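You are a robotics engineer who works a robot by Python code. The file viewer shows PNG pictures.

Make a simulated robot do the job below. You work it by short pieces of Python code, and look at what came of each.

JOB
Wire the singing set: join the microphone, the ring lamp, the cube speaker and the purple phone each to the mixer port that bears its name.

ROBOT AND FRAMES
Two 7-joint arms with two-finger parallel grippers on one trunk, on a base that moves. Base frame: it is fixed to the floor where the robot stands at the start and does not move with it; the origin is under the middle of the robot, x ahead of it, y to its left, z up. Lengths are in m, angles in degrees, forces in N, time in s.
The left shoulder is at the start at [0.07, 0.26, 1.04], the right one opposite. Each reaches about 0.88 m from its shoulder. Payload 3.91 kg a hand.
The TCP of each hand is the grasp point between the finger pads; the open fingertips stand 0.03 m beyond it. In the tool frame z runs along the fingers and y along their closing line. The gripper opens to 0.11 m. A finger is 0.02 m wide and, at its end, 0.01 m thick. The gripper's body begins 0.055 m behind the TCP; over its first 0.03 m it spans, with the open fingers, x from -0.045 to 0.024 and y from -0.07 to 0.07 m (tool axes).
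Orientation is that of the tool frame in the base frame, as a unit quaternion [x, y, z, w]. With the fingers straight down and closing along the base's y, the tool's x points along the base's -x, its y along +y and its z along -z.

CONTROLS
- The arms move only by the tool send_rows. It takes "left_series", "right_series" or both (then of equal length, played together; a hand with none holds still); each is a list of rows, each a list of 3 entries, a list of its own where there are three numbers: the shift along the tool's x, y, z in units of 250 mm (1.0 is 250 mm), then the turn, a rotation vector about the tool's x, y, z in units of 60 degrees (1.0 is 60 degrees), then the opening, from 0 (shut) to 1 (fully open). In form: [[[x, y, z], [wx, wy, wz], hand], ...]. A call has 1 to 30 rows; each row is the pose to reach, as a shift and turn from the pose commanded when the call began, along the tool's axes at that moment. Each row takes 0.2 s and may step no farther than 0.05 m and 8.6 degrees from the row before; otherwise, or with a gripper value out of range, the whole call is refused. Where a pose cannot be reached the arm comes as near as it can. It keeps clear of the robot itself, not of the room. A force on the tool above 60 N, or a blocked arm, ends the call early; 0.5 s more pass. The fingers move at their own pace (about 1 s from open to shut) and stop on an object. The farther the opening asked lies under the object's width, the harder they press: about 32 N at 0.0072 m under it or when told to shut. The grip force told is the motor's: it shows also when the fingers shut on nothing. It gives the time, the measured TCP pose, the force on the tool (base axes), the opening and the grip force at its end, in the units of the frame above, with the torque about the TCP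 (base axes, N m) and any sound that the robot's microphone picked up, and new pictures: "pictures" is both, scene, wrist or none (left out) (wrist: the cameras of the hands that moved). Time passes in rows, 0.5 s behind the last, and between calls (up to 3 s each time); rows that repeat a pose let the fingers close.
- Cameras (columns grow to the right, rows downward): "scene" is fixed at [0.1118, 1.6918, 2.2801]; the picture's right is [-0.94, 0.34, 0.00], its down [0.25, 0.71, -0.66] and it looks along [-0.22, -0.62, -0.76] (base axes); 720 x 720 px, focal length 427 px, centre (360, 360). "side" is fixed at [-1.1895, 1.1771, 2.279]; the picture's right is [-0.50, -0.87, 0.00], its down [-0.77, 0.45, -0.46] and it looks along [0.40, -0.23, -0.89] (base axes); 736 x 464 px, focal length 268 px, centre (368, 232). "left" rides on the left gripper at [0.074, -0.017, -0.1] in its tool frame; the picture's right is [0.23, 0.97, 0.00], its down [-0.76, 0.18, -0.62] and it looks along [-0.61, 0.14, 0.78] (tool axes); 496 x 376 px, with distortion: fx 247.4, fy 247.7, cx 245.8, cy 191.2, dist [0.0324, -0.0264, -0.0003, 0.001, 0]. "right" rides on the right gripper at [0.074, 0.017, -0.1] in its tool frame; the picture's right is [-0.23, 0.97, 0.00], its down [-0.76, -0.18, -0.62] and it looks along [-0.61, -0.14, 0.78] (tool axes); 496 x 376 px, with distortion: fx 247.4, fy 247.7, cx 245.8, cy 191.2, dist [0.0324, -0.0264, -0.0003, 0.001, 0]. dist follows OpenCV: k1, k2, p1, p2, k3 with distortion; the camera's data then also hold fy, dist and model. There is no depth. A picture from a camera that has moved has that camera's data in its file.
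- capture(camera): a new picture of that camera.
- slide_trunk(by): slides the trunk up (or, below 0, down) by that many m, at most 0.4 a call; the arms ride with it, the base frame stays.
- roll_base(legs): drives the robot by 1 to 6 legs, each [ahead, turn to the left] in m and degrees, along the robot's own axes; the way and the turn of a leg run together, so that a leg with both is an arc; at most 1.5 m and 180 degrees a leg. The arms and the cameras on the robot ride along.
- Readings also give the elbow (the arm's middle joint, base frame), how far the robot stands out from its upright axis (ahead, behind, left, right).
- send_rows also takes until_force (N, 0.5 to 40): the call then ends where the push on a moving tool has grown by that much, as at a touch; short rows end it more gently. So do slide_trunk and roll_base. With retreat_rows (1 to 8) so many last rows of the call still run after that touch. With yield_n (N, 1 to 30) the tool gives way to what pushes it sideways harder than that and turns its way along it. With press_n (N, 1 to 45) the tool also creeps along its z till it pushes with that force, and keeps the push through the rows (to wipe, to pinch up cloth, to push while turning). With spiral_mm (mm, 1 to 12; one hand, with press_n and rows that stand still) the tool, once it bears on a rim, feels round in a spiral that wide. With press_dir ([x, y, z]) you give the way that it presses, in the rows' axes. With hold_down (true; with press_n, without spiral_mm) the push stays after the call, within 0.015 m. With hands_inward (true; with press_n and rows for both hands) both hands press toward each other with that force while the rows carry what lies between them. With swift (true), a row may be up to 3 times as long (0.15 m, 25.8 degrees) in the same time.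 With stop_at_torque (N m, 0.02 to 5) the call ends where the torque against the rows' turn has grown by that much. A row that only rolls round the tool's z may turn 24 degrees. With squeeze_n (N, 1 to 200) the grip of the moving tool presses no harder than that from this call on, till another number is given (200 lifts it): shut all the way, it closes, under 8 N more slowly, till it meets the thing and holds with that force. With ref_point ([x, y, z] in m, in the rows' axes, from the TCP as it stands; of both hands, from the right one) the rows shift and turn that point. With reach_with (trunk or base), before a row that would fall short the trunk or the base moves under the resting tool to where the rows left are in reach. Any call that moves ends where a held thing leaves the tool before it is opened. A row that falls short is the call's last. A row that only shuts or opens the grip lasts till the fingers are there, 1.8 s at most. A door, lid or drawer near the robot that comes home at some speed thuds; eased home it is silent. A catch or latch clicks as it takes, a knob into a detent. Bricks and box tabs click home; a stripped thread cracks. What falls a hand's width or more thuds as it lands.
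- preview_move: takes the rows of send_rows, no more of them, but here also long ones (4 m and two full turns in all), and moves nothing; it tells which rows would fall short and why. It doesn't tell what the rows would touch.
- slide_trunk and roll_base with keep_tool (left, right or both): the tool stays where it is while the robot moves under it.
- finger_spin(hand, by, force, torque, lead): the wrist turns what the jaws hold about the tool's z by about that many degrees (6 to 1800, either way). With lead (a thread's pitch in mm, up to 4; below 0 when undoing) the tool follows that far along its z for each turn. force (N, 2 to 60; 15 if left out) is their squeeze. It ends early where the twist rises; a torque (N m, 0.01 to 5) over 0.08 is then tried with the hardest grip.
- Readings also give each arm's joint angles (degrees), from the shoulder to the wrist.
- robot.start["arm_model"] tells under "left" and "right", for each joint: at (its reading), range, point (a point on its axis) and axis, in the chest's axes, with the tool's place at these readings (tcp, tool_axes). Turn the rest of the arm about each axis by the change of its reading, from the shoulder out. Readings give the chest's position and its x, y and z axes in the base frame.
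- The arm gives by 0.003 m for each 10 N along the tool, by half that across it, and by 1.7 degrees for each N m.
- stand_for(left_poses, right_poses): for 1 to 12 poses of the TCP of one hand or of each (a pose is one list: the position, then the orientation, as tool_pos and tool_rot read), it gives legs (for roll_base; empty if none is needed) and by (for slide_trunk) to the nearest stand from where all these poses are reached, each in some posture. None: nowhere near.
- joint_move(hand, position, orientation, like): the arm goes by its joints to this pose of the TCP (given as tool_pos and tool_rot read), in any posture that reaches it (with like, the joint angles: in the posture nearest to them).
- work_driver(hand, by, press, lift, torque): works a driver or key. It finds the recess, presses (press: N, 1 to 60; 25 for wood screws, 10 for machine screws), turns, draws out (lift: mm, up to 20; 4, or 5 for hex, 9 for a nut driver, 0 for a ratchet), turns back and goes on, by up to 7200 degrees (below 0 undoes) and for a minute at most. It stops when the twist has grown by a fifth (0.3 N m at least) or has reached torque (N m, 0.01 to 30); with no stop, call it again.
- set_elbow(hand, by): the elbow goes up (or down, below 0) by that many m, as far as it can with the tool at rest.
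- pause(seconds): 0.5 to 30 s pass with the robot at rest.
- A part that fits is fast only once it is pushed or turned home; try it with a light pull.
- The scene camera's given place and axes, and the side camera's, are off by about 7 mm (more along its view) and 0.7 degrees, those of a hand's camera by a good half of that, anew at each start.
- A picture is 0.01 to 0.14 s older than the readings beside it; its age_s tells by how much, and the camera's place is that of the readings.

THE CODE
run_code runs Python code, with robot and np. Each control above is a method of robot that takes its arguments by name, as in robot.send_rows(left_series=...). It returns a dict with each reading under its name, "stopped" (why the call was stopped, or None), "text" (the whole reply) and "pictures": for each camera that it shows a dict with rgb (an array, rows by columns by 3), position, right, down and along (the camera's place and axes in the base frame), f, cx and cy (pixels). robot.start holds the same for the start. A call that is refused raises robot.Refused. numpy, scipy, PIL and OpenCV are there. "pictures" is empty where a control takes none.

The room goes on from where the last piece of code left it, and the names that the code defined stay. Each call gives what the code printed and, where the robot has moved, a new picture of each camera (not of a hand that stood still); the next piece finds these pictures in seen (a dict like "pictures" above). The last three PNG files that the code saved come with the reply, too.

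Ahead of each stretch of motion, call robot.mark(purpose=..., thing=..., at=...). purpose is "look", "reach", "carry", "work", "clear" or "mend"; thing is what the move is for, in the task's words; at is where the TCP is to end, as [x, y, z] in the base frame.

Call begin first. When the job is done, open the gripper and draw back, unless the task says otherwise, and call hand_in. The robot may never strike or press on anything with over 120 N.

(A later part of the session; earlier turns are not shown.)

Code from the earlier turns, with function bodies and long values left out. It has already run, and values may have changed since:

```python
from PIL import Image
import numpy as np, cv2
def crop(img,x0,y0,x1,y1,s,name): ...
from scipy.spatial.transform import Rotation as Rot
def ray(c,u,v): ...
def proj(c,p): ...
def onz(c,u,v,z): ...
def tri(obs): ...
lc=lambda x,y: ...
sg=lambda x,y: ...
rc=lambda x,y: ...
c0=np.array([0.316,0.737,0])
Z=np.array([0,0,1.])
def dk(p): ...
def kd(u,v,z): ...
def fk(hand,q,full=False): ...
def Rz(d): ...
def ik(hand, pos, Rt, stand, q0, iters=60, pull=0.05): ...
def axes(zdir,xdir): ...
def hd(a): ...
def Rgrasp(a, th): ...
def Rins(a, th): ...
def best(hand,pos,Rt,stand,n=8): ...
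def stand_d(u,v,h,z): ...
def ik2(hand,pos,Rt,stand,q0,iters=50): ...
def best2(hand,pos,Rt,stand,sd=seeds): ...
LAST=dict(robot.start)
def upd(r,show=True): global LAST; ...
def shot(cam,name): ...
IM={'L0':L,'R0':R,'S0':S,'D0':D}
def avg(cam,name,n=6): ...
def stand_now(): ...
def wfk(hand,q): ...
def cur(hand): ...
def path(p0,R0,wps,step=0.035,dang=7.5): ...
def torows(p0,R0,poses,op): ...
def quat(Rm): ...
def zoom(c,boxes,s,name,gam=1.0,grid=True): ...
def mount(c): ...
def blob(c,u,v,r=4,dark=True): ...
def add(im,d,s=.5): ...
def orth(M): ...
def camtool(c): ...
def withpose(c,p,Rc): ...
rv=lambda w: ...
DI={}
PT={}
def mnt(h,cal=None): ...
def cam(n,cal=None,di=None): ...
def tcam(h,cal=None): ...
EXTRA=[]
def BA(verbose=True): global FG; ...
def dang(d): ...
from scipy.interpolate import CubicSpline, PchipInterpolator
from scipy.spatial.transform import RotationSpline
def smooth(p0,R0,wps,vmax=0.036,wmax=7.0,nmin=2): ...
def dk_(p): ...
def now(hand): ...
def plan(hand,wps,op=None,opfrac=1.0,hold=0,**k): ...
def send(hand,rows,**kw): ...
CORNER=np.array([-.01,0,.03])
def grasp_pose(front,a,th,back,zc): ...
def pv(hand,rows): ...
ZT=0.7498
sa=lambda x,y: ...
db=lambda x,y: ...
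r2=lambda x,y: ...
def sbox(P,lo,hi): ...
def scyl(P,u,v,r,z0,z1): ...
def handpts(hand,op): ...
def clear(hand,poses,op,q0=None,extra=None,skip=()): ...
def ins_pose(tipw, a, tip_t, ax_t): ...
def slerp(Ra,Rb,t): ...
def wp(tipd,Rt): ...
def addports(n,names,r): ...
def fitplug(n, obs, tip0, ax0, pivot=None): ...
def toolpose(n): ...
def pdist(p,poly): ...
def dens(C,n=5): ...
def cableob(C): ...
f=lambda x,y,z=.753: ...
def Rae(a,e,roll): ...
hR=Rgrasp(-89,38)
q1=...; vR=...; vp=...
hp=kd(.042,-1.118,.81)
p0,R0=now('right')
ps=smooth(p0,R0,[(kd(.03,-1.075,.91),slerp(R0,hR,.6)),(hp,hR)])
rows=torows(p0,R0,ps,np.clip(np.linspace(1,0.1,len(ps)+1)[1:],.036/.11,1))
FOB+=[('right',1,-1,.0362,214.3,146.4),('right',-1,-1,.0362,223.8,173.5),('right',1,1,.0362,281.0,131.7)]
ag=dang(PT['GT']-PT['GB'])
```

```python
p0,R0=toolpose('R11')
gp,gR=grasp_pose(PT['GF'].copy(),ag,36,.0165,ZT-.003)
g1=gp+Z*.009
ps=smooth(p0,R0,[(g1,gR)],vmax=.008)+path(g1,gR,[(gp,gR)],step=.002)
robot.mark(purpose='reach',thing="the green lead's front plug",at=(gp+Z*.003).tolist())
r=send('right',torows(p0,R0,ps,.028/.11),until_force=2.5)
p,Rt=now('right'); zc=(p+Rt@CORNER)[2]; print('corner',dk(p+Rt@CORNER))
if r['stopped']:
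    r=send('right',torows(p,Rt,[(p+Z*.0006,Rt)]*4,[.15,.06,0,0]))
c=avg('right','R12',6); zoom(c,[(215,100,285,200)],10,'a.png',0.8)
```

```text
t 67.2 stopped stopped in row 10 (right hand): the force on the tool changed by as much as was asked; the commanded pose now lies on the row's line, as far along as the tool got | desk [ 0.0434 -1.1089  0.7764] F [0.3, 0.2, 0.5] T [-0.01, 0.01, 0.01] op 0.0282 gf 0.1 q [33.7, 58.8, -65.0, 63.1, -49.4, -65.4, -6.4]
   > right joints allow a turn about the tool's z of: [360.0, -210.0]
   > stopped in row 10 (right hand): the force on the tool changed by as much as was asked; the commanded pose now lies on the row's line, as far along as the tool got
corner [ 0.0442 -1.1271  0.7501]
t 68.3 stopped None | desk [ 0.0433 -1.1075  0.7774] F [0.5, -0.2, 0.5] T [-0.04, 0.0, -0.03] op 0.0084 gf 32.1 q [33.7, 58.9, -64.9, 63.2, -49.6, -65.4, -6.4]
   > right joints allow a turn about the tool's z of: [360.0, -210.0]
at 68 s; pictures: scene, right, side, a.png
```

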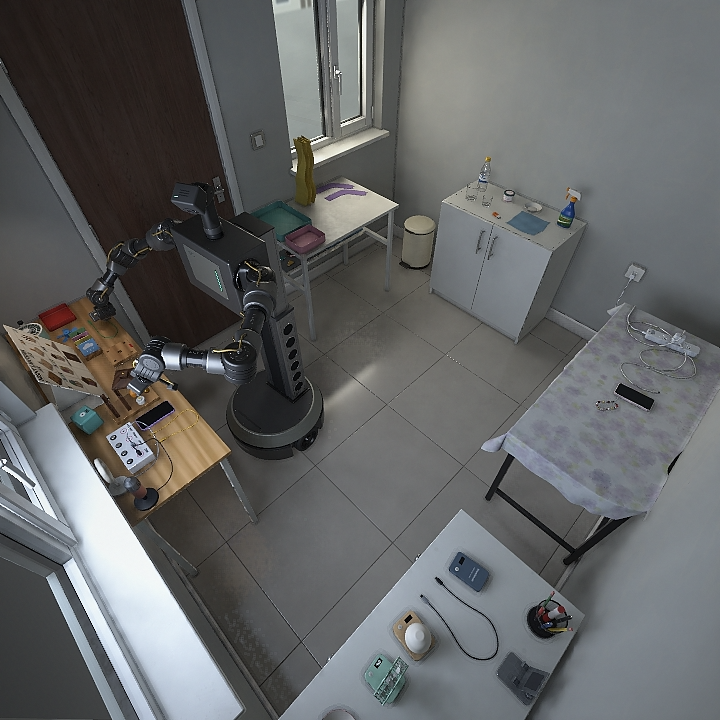

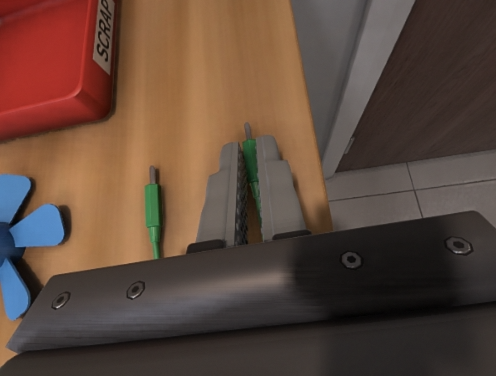

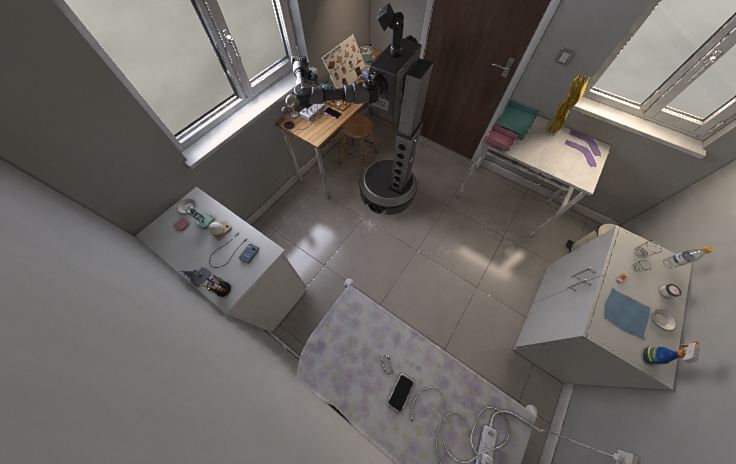

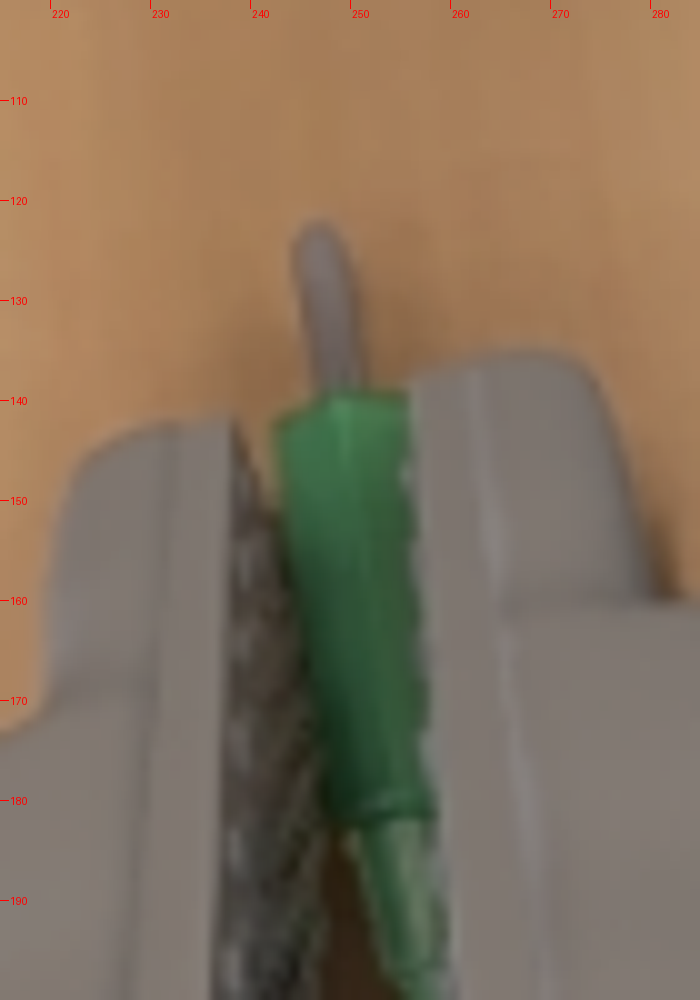

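```python
c=cam('R12'); p0,R0=toolpose('R12'); zc=(p0+R0@CORNER)[2]-.0006
tip=onz(c,246.6,121.8,zc+.0042); fr=onz(c,249.2,141,zc+.0042); bk=onz(c,254.5,181.5,zc+.0042)
tipR=R0.T@(tip-p0); axR=R0.T@(tip-bk); axR/=np.linalg.norm(axR); print(tipR,axR,np.linalg.norm(tip-fr),np.linalg.norm(tip-bk))
wps=[(kd(.04,-1.10,.83),Rae(-84,37,0)),(kd(.03,-1.05,.97),Rae(-50,38,8)),(kd(.04,-1.01,1.13),Rae(-25,32,25)),(kd(.06,-.97,1.27),Rae(-3,25,45))]
ps=smooth(p0,R0,wps,vmax=.03)
clear('right',ps,.009,LAST['right_joint angles'])
rows=torows(p0,R0,ps,0)
if pv('right',rows):
    robot.mark(purpose='carry',thing="the green lead to the cube speaker",at=ps[-1][0].tolist())
    r=send('right',rows)
    c=avg('scene','S6',4); DI['S6']=DI['S0']; zoom(c,[(20,200,180,380)],6,'a.png',0.7)
    c=avg('left','L20',4); zoom(c,[(60,80,260,240)],6,'b.png',0.7)
```

```text
[0.0106 0.     0.0522] [0.5874 0.0207 0.809 ] 0.013395192577248324 0.03973418242081047
clear {'desk': (0.0165, 0, [-0.01, 0.014, 0.03]), 'cards': (0.0339, 0, [-0.01, -0.07, -0.055])} jm 13 [ 60. 116. -48. 127. -36. -12. -17.]
19 rows: every row is in reach
t 72.6 stopped None | desk [ 0.059  -0.9708  1.2706] F [0.2, -0.1, -0.4] T [-0.02, -0.01, 0.01] op 0.0084 gf 31.4 q [42.7, 123.7, -45.6, 126.8, -19.4, -11.4, -15.8]
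   > right joints allow a turn about the tool's z of: [190.0, -150.0]
at 74 s; pictures: scene, right, side, a.png, b.png
```

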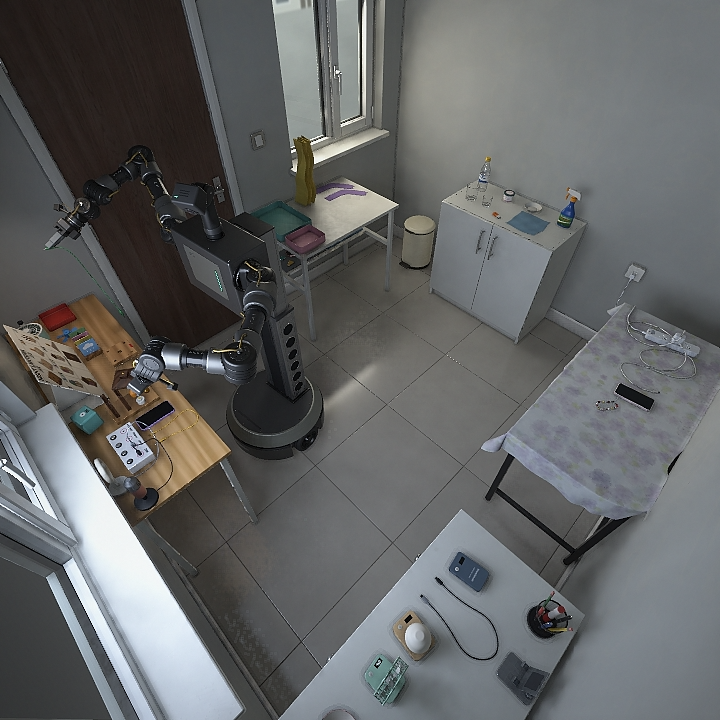

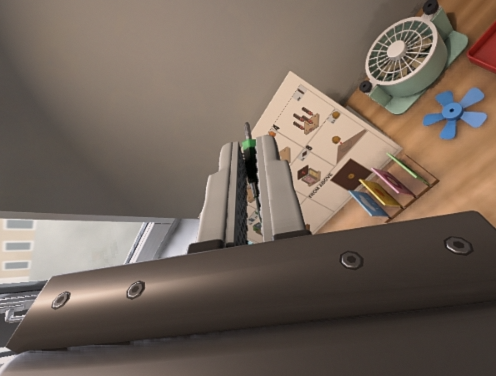

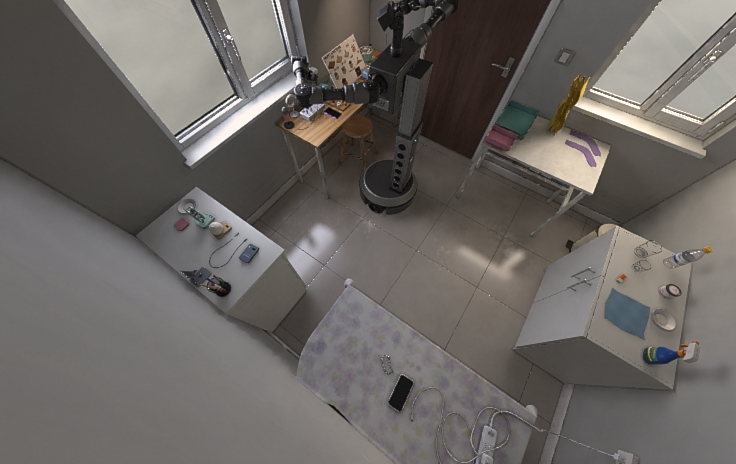

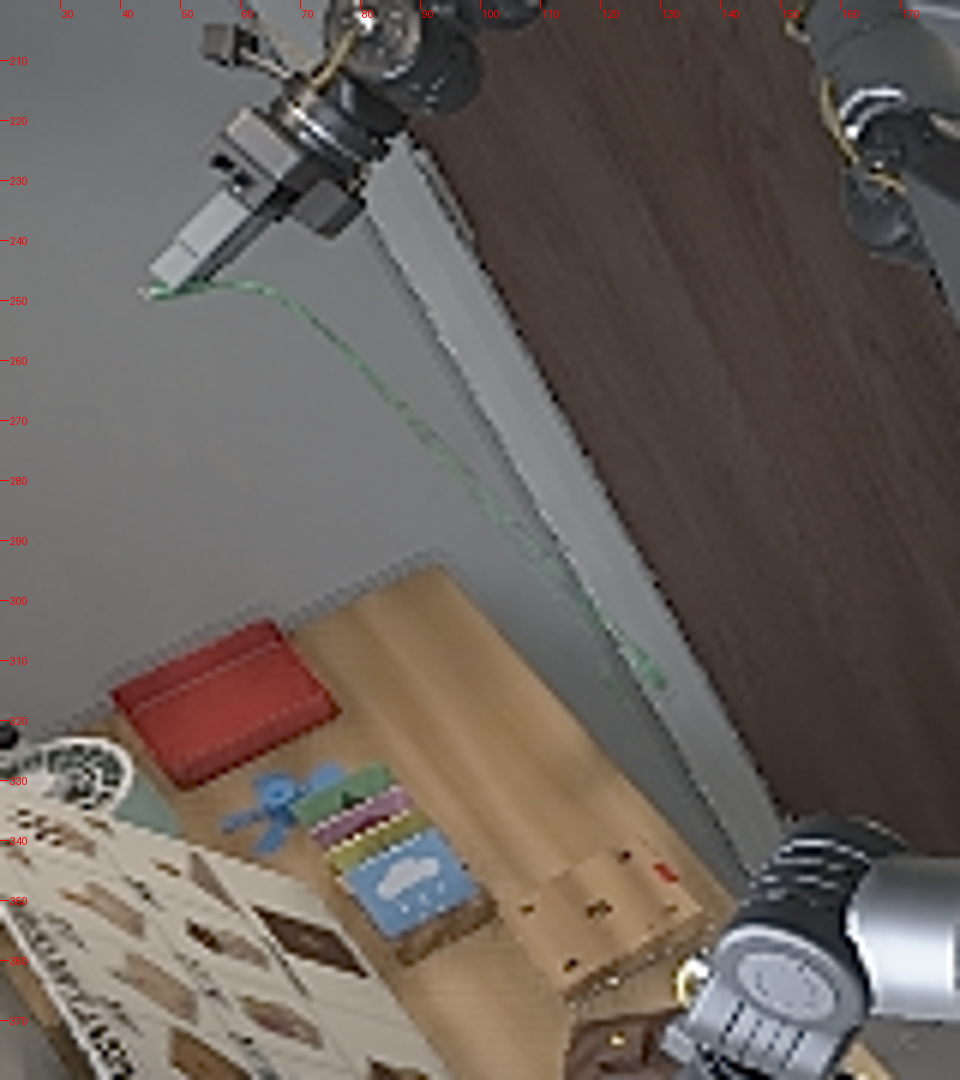

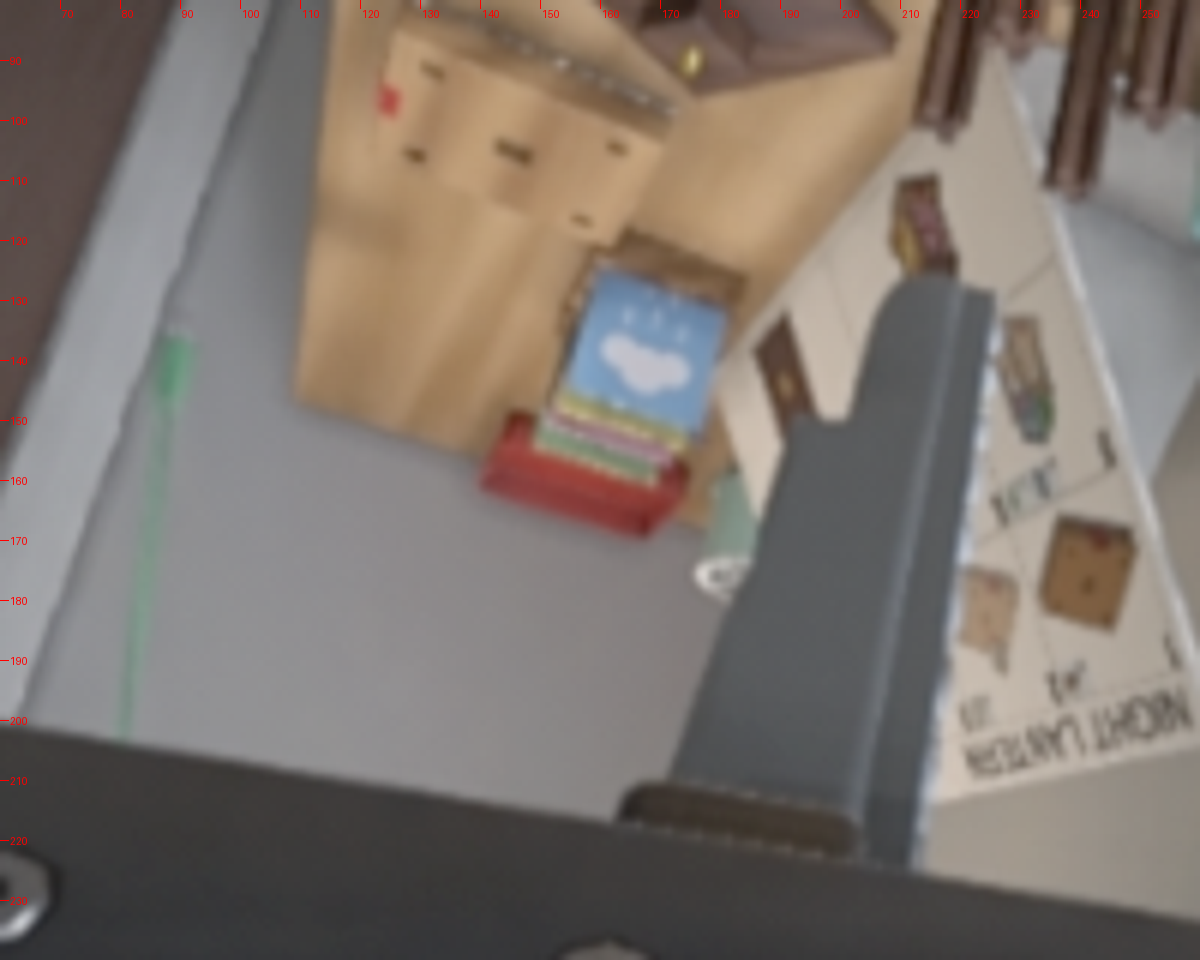

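```python
t=tri([(cam('S6'),126,311),(cam('L20'),88.8,141)]); p0,R0=now('right'); print('B',dk(t[0]),t[1],'A',dk(p0),'exit dir',dk_(c0-R0@axR))
def minjerk_path(p0,R0,wps,n):
    Ps=[p0]+[w[0] for w in wps]; Rs=[R0]+[w[1] for w in wps]
    d=[max(np.linalg.norm(Ps[i+1]-Ps[i]),.004*np.degrees(Rot.from_matrix(Rs[i+1]@Rs[i].T).magnitude())) for i in range(len(wps))]
    s=np.r_[0,np.cumsum(d)]; fp=CubicSpline(s,np.array(Ps),bc_type='natural'); fr=RotationSpline(s,Rot.from_matrix(np.array(Rs)))
    x=np.arange(1,n+1)/n; t=(x-np.sin(2*np.pi*x)/(2*np.pi))*s[-1]
    return [(fp(a),fr(a).as_matrix()) for a in t]
RA=Rae(45,27,70); pA=kd(.215,-.46,1.29); print('exit',dk_(c0-RA@axR))
psR=minjerk_path(p0,R0,[(kd(.15,-.72,1.285),Rae(20,26,58)),(pA,RA)],26)
clear('right',psR,.009,LAST['right_joint angles'])
pl,Rl=now('left'); RL=Rins(-45,36); pB=kd(.135,-.46,.895)
pL=pB-RL@np.array([-.005,0,.025])-hd(-45)*.075+Z*.0
psL=minjerk_path(pl,Rl,[(pL,RL)],26)
clear('left',psL+[(pL+hd(-45)*.075,RL)],.05,LAST['left_joint angles'])
rR=torows(p0,R0,psR,0); rL=torows(pl,Rl,psL,np.linspace(.027,.05,27)[1:].clip(.031)/.11)
print(robot.preview_move(left_series=rL,right_series=rR)['text']); print(max(np.linalg.norm(psR[i+1][0]-psR[i][0]) for i in range(25)))
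```

```text
B [-0.0258 -0.8651  0.9022] [[-1.8, 0.9], [-3.7, -1.1]] A [ 0.059  -0.9699  1.2706] exit dir [-0.8778  0.4785 -0.0197]
exit [-0.9633 -0.1726  0.2056]
clear {} jm -50 [-47. 147.  53. 111. -17. -13.  22.]
clear {} jm 22 [ 62.   8. -78.  90. -57. -40.  97.]
every row is in reach
0.04084857169710158
at 78 s; pictures: scene, side
```

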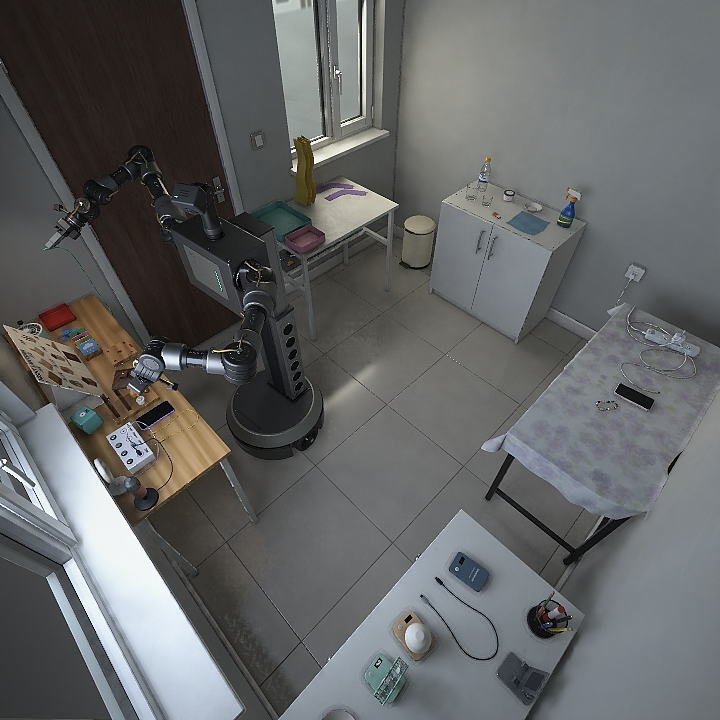

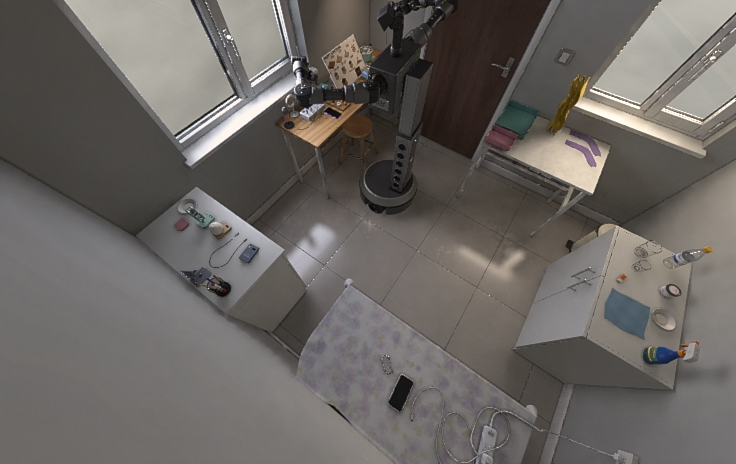

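```python
RA=Rae(45,27,70); pA=kd(.225,-.46,1.28)
o=best2('right',pA,RA,stand_now(),[[88,47,-65,110,-50,-12,-7]]); q1=o[0][1]; print(o[0][0],q1.round())
q0=np.array(LAST['right_joint angles'])
for s in np.linspace(0,1,9):
    p,Rt,pts=wfk('right',q0+(q1-q0)*s); ex=-Rt@axR
    print(dk(p),'elbow',dk(pts[3]),'B',dk(p+ex*[.13,.13,.04]-Z*.395))
# then on to the speaker in that posture
pK,RK=ins_pose(PT['K']+Z*.01,-8,tipR,axR)
ps=smooth(pA,RA,[(kd(.27,-.5,1.08),slerp(RA,RK,.55)),(pK+Z*.06,RK),(pK,RK),(pK-Z*.023,RK)]); clear('right',ps,.009,q1)
```

```text
30.710323277299267 [ 99.  38. -74. 108. -53. -19.   6.]
[ 0.059  -0.9715  1.271 ] elbow [-0.4069 -1.0077  1.4299] B [-0.0551 -0.9092  0.8753]
[ 0.091  -0.952   1.2377] elbow [-0.373  -1.0351  1.3713] B [-0.0243 -0.8924  0.8448]
[ 0.1292 -0.9132  1.2126] elbow [-0.3248 -1.0479  1.3207] B [ 0.0111 -0.861   0.8223]
[ 0.1683 -0.8573  1.1991] elbow [-0.266  -1.0461  1.2825] B [ 0.047  -0.8162  0.811 ]
[ 0.2029 -0.7878  1.1986] elbow [-0.2015 -1.0298  1.2601] B [ 0.0788 -0.7601  0.8119]
[ 0.2283 -0.7087  1.2098] elbow [-0.1366 -1.0001  1.2548] B [ 0.1024 -0.6954  0.8239]
[ 0.241  -0.6248  1.2298] elbow [-0.077  -0.9584  1.2664] B [ 0.1145 -0.6254  0.8441]
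[ 0.2397 -0.5406  1.2546] elbow [-0.0279 -0.9066  1.2931] B [ 0.1137 -0.5533  0.8686]
[ 0.225 -0.46   1.28 ] elbow [ 0.0067 -0.8468  1.3313] B [ 0.0998 -0.4824  0.8932]
clear {'spk': (0.004, 27, [0.01, 0.014, 0.03]), 'posts': (0.0121, 27, [0.082, 0.019, -0.11]), 'sill': (0.0394, 24, [-0.01, 0.014, 0.03]), 'poster': (0.0011, 24, [-0.045, -0.07, -0.055])} jm 7 [ 50.   8. -47.  57. -26. -66.  78.]
at 78 s; pictures: none, as the robot has not moved
```

```python
for pos,ae in(((.215,-.48,1.33),(45,27,70)),((.215,-.48,1.35),(45,22,70)),((.2,-.52,1.35),(45,22,70))):
    RA=Rae(*ae); pA=kd(*pos)
    o=best2('right',pA,RA,stand_now(),[[88,47,-65,110,-50,-12,-7]]); q1=o[0][1]; print(pos,round(o[0][0]),q1.round())
    Bs=[];zs=[]
    for s in np.linspace(0,1,9):
        p,Rt,pts=wfk('right',q0+(q1-q0)*s); ex=-Rt@axR; Bs.append(dk(p+ex*[.13,.13,.04]-Z*.395).round(2).tolist()); zs.append(p[2])
    print(min(zs),Bs)
```

```text
(0.215, -0.48, 1.33) 28 [106.  40. -75. 107. -56. -13.  10.]
1.2153485263609107 [[-0.06, -0.91, 0.88], [-0.03, -0.89, 0.85], [0.01, -0.86, 0.83], [0.04, -0.82, 0.83], [0.07, -0.77, 0.84], [0.1, -0.7, 0.85], [0.11, -0.64, 0.88], [0.1, -0.57, 0.91], [0.09, -0.5, 0.94]]
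(0.215, -0.48, 1.35) 30 [105.  41. -72. 109. -54. -15.   8.]
1.2247207508982818 [[-0.06, -0.91, 0.88], [-0.03, -0.89, 0.85], [0.01, -0.86, 0.84], [0.04, -0.82, 0.84], [0.07, -0.77, 0.85], [0.1, -0.71, 0.87], [0.11, -0.64, 0.9], [0.1, -0.57, 0.93], [0.09, -0.5, 0.96]]
(0.2, -0.52, 1.35) 30 [105.  47. -70. 113. -54. -13.   9.]
1.2300508785372155 [[-0.06, -0.91, 0.88], [-0.03, -0.89, 0.85], [-0.0, -0.86, 0.84], [0.03, -0.82, 0.84], [0.06, -0.78, 0.85], [0.08, -0.72, 0.87], [0.09, -0.66, 0.9], [0.09, -0.6, 0.93], [0.07, -0.54, 0.96]]
at 78 s; pictures: none, as the robot has not moved
```

```python
RA=Rae(45,22,70); pA=kd(.215,-.48,1.35)
robot.mark(purpose='carry',thing="the green lead to the cube speaker",at=pA.tolist())
r=upd(robot.joint_move(hand='right',position=pA.tolist(),orientation=quat(RA),like=[105,41,-72,109,-54,-15,8]))
def greenpts(c):
    a=c['rgb'].astype(int); m=(a[...,1]>a[...,0]+18)&(a[...,1]>a[...,2]+12); return m
fr=[]
for i in range(4):
    c,rr=shot('left','Lx%d'%i); fr.append(c['rgb'][:240]); print(rr.get('taken'))
Image.fromarray(np.vstack([np.hstack(fr[:2]),np.hstack(fr[2:])])).resize((1488,720)).save('a.png')
c,_=shot('scene','S7'); DI['S7']=DI['S0']; zoom(c,[(60,260,200,420)],6,'b.png',0.7)
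```

```text
t 81.3 stopped None
  left desk [ 0.1308 -0.1896  1.1155] F [0.0, 0.4, 0.3] op 0.0266 gf 0.1 q [91.4, 43.1, -80.3, 100.2, -65.2, 13.6, 76.6]
  right desk [ 0.2145 -0.4796  1.3495] F [0.1, -0.1, -0.8] op 0.0084 gf 31.9 q [106.8, 41.1, -75.6, 109.1, -51.5, -15.3, 9.6]
at 82 s; pictures: scene, right, side, a.png, b.png
```

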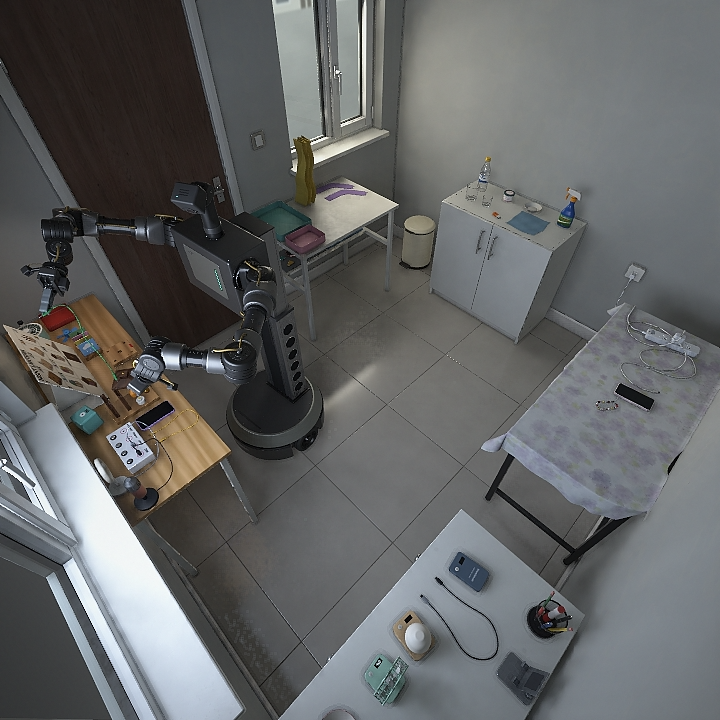

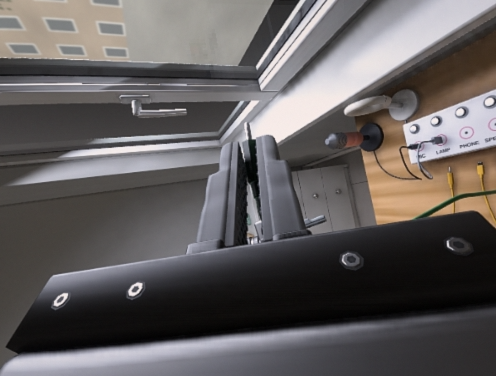

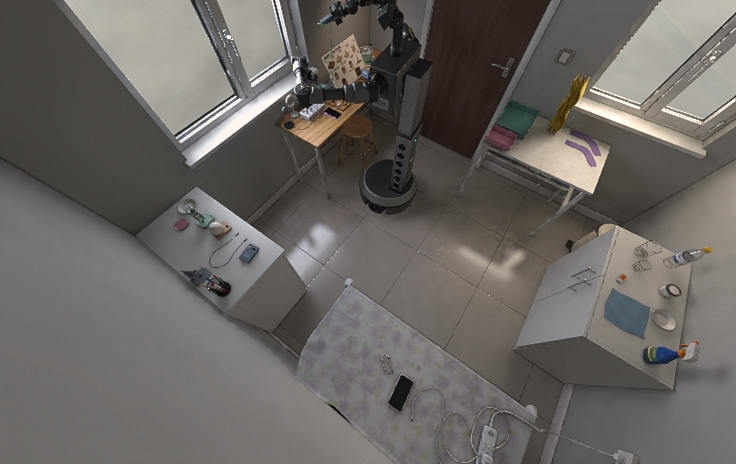

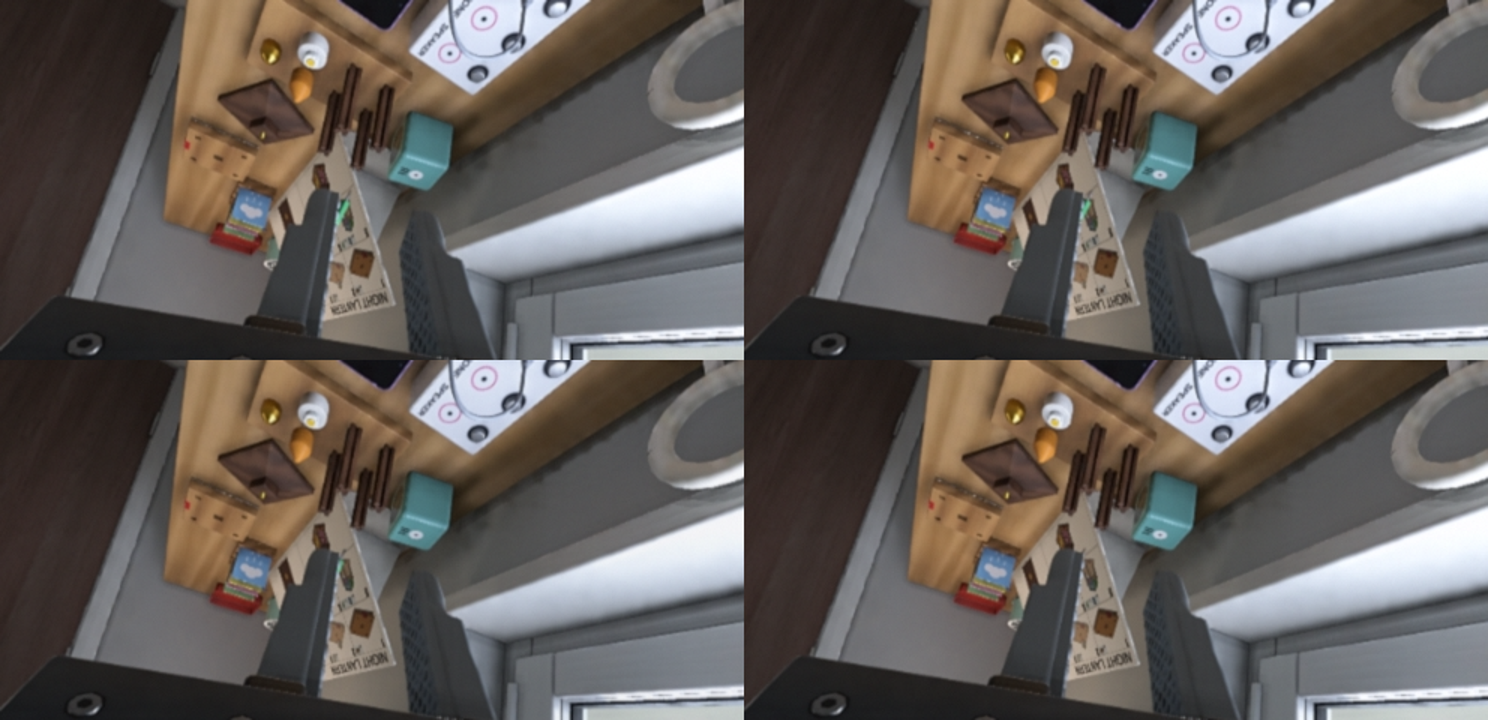

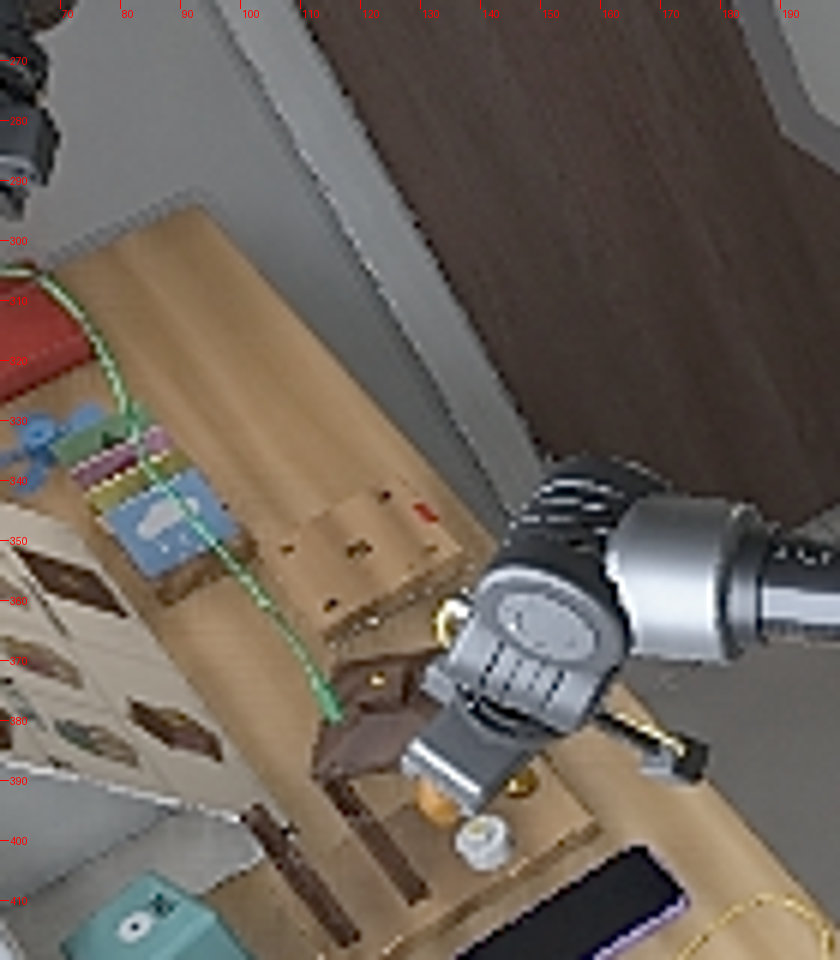

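```python
def lowgreen(c,box):
    x0,y0,x1,y1=box; a=c['rgb'][y0:y1,x0:x1].astype(int); m=(a[...,1]>a[...,0]+25)&(a[...,1]>a[...,2]+15)&(a[...,1]>70)
    yy,xx=np.nonzero(m)
    if len(yy)==0: return None
    s=yy+.6*xx; k=s>s.max()-3; return (round(float(xx[k].mean()+x0+.5),1),round(float(yy[k].mean()+y0+.5),1))
T=[]
for i in range(16):
    c=robot.capture(camera='scene')['pictures']['scene']; T.append(lowgreen(c,(95,358,150,400)))
print(T)
```

```text
[(118.5, 372.8), (118.5, 372.8), (118.5, 372.8), (118.5, 372.8), (118.5, 372.8), (118.2, 372.5), (118.5, 372.8), (118.5, 372.8), (118.2, 372.5), (118.5, 372.8), (118.5, 372.8), (118.5, 372.8), (118.5, 372.8), (118.5, 372.8), (118.5, 372.8), (118.5, 372.8)]
at 85 s; pictures: none, as the robot has not moved
```

```python
c=avg('scene','S8',6); DI['S8']=DI['S0']; zoom(c,[(95,345,140,395)],16,'a.png',0.7)
c=avg('left','L21',6); zoom(c,[(170,100,260,230)],7,'b.png',0.7)
c=avg('side','D8',6); DI['D8']=DI['D0']; zoom(c,[(315,10,375,110)],9,'c.png',0.7)
```

```text
at 85 s; pictures: a.png, b.png, c.png
```

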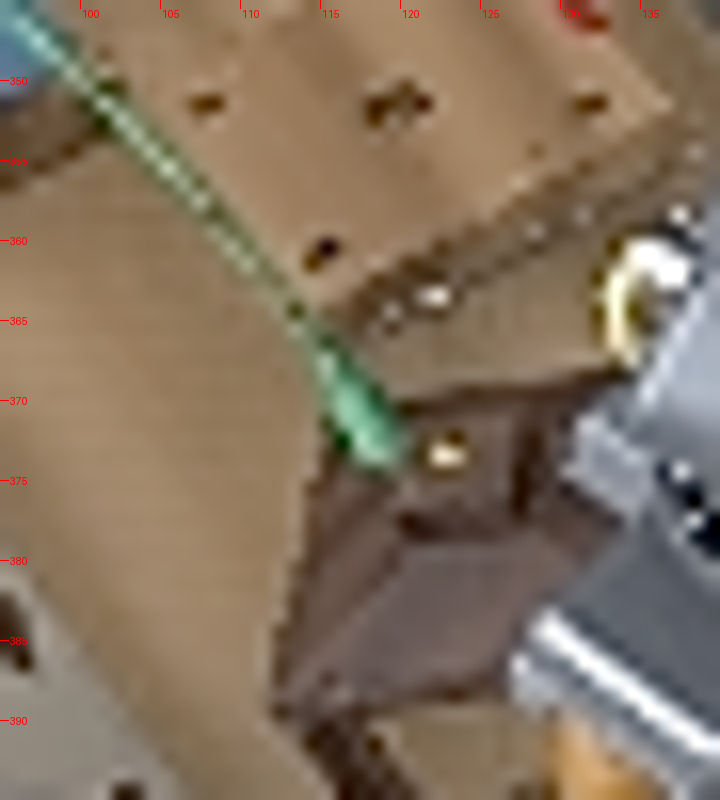

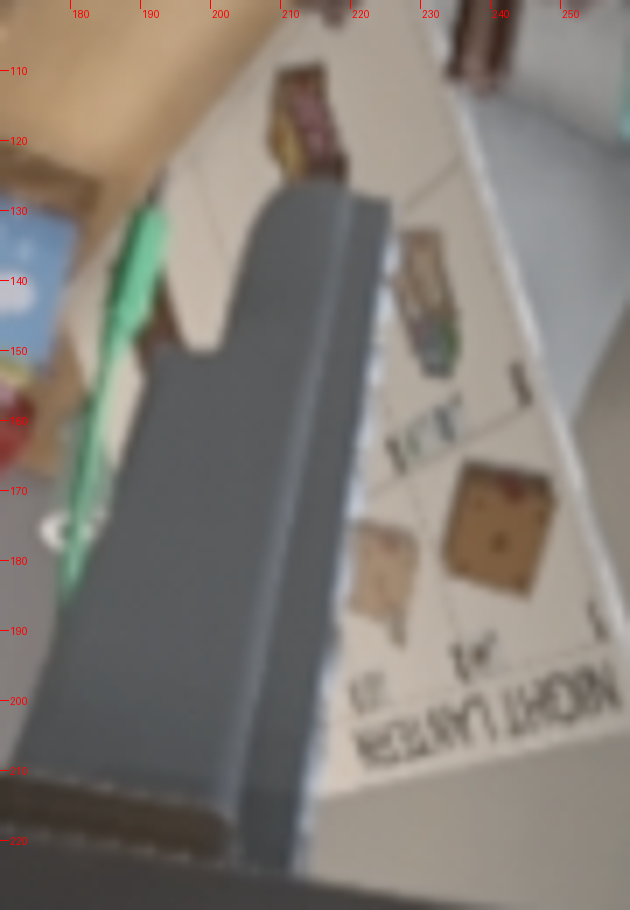

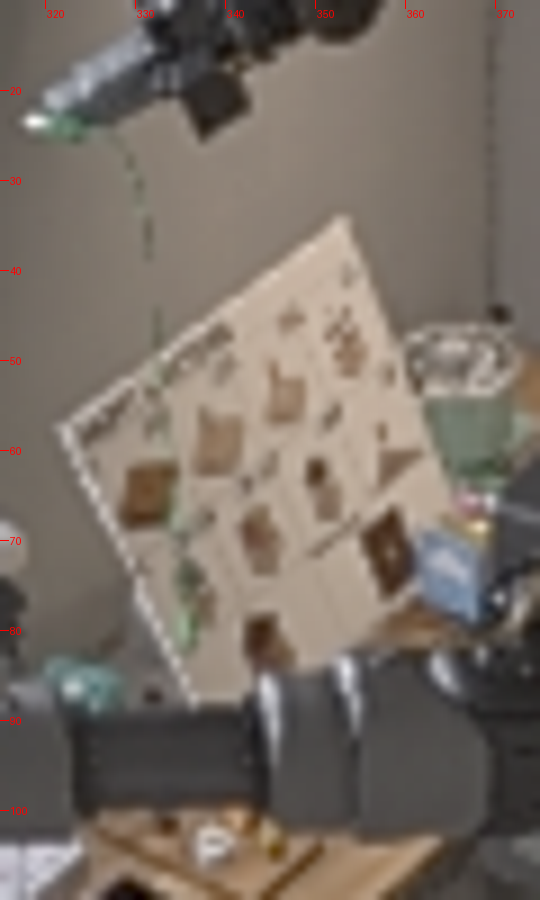

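```python
tf=tri([(cam('S8'),118.8,373.8),(cam('L21'),191.6,130),(cam('D8'),335.8,82)]); tb=tri([(cam('S8'),116.2,369),(cam('L21'),187.8,146),(cam('D8'),335.6,78.5)])
print(dk(tf[0]),tf[1],dk(tb[0]),tb[1])
Bf=tf[0]
GPT=np.array([.0027,0,.0414])   # where the body's front face sits in a table grasp
print(tipR-axR*.0134)
RL=Rins(-45,36); pG=Bf-RL@GPT; pL=pG-hd(-45)*.04
pl,Rl=now('left'); ps=smooth(pl,Rl,[(pL-hd(-45)*.04+Z*.02,slerp(Rl,RL,.85)),(pL,RL)],vmax=.032)
clear('left',ps+[(pG,RL)],.05,LAST['left_joint angles'])
rows=torows(pl,Rl,ps,.045/.11)
if pv('left',rows):
    robot.mark(purpose='reach',thing="the green lead's hanging plug",at=pG.tolist())
    r=send('left',rows)
    c=avg('left','L22',6); zoom(c,[(190,80,310,230)],7,'a.png',0.7)
    c=avg('scene','S9',6); DI['S9']=DI['S0']; zoom(c,[(95,345,140,395)],16,'b.png',0.7)
    c=avg('right','R13',4); Image.fromarray(c['rgb'][:260]).resize((1488,780),Image.LANCZOS).save('c.png')
```

```text
[ 0.159  -0.4582  0.9638] [[0.2, 0.0], [0.5, -0.1], [0.1, -0.1]] [ 0.1576 -0.4577  0.9927] [[0.0, 0.1], [-0.2, -0.5], [-0.0, -0.1]]
[ 0.0027 -0.0002  0.0414]
clear {} jm 23 [ 78.   8. -84.  93. -61. -29. 112.]
10 rows: every row is in reach
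t 87.5 stopped None | desk [ 0.1153 -0.4137  0.9999] F [-0.3, 0.4, 0.3] T [0.05, -0.01, -0.01] op 0.045 gf 0.0 q [79.4, 12.5, -86.6, 102.8, -61.6, -30.9, 118.2]
   > left joints allow a turn about the tool's z of: [310.0, -60.0]
at 88 s; pictures: scene, left, side, a.png, b.png, c.png
```

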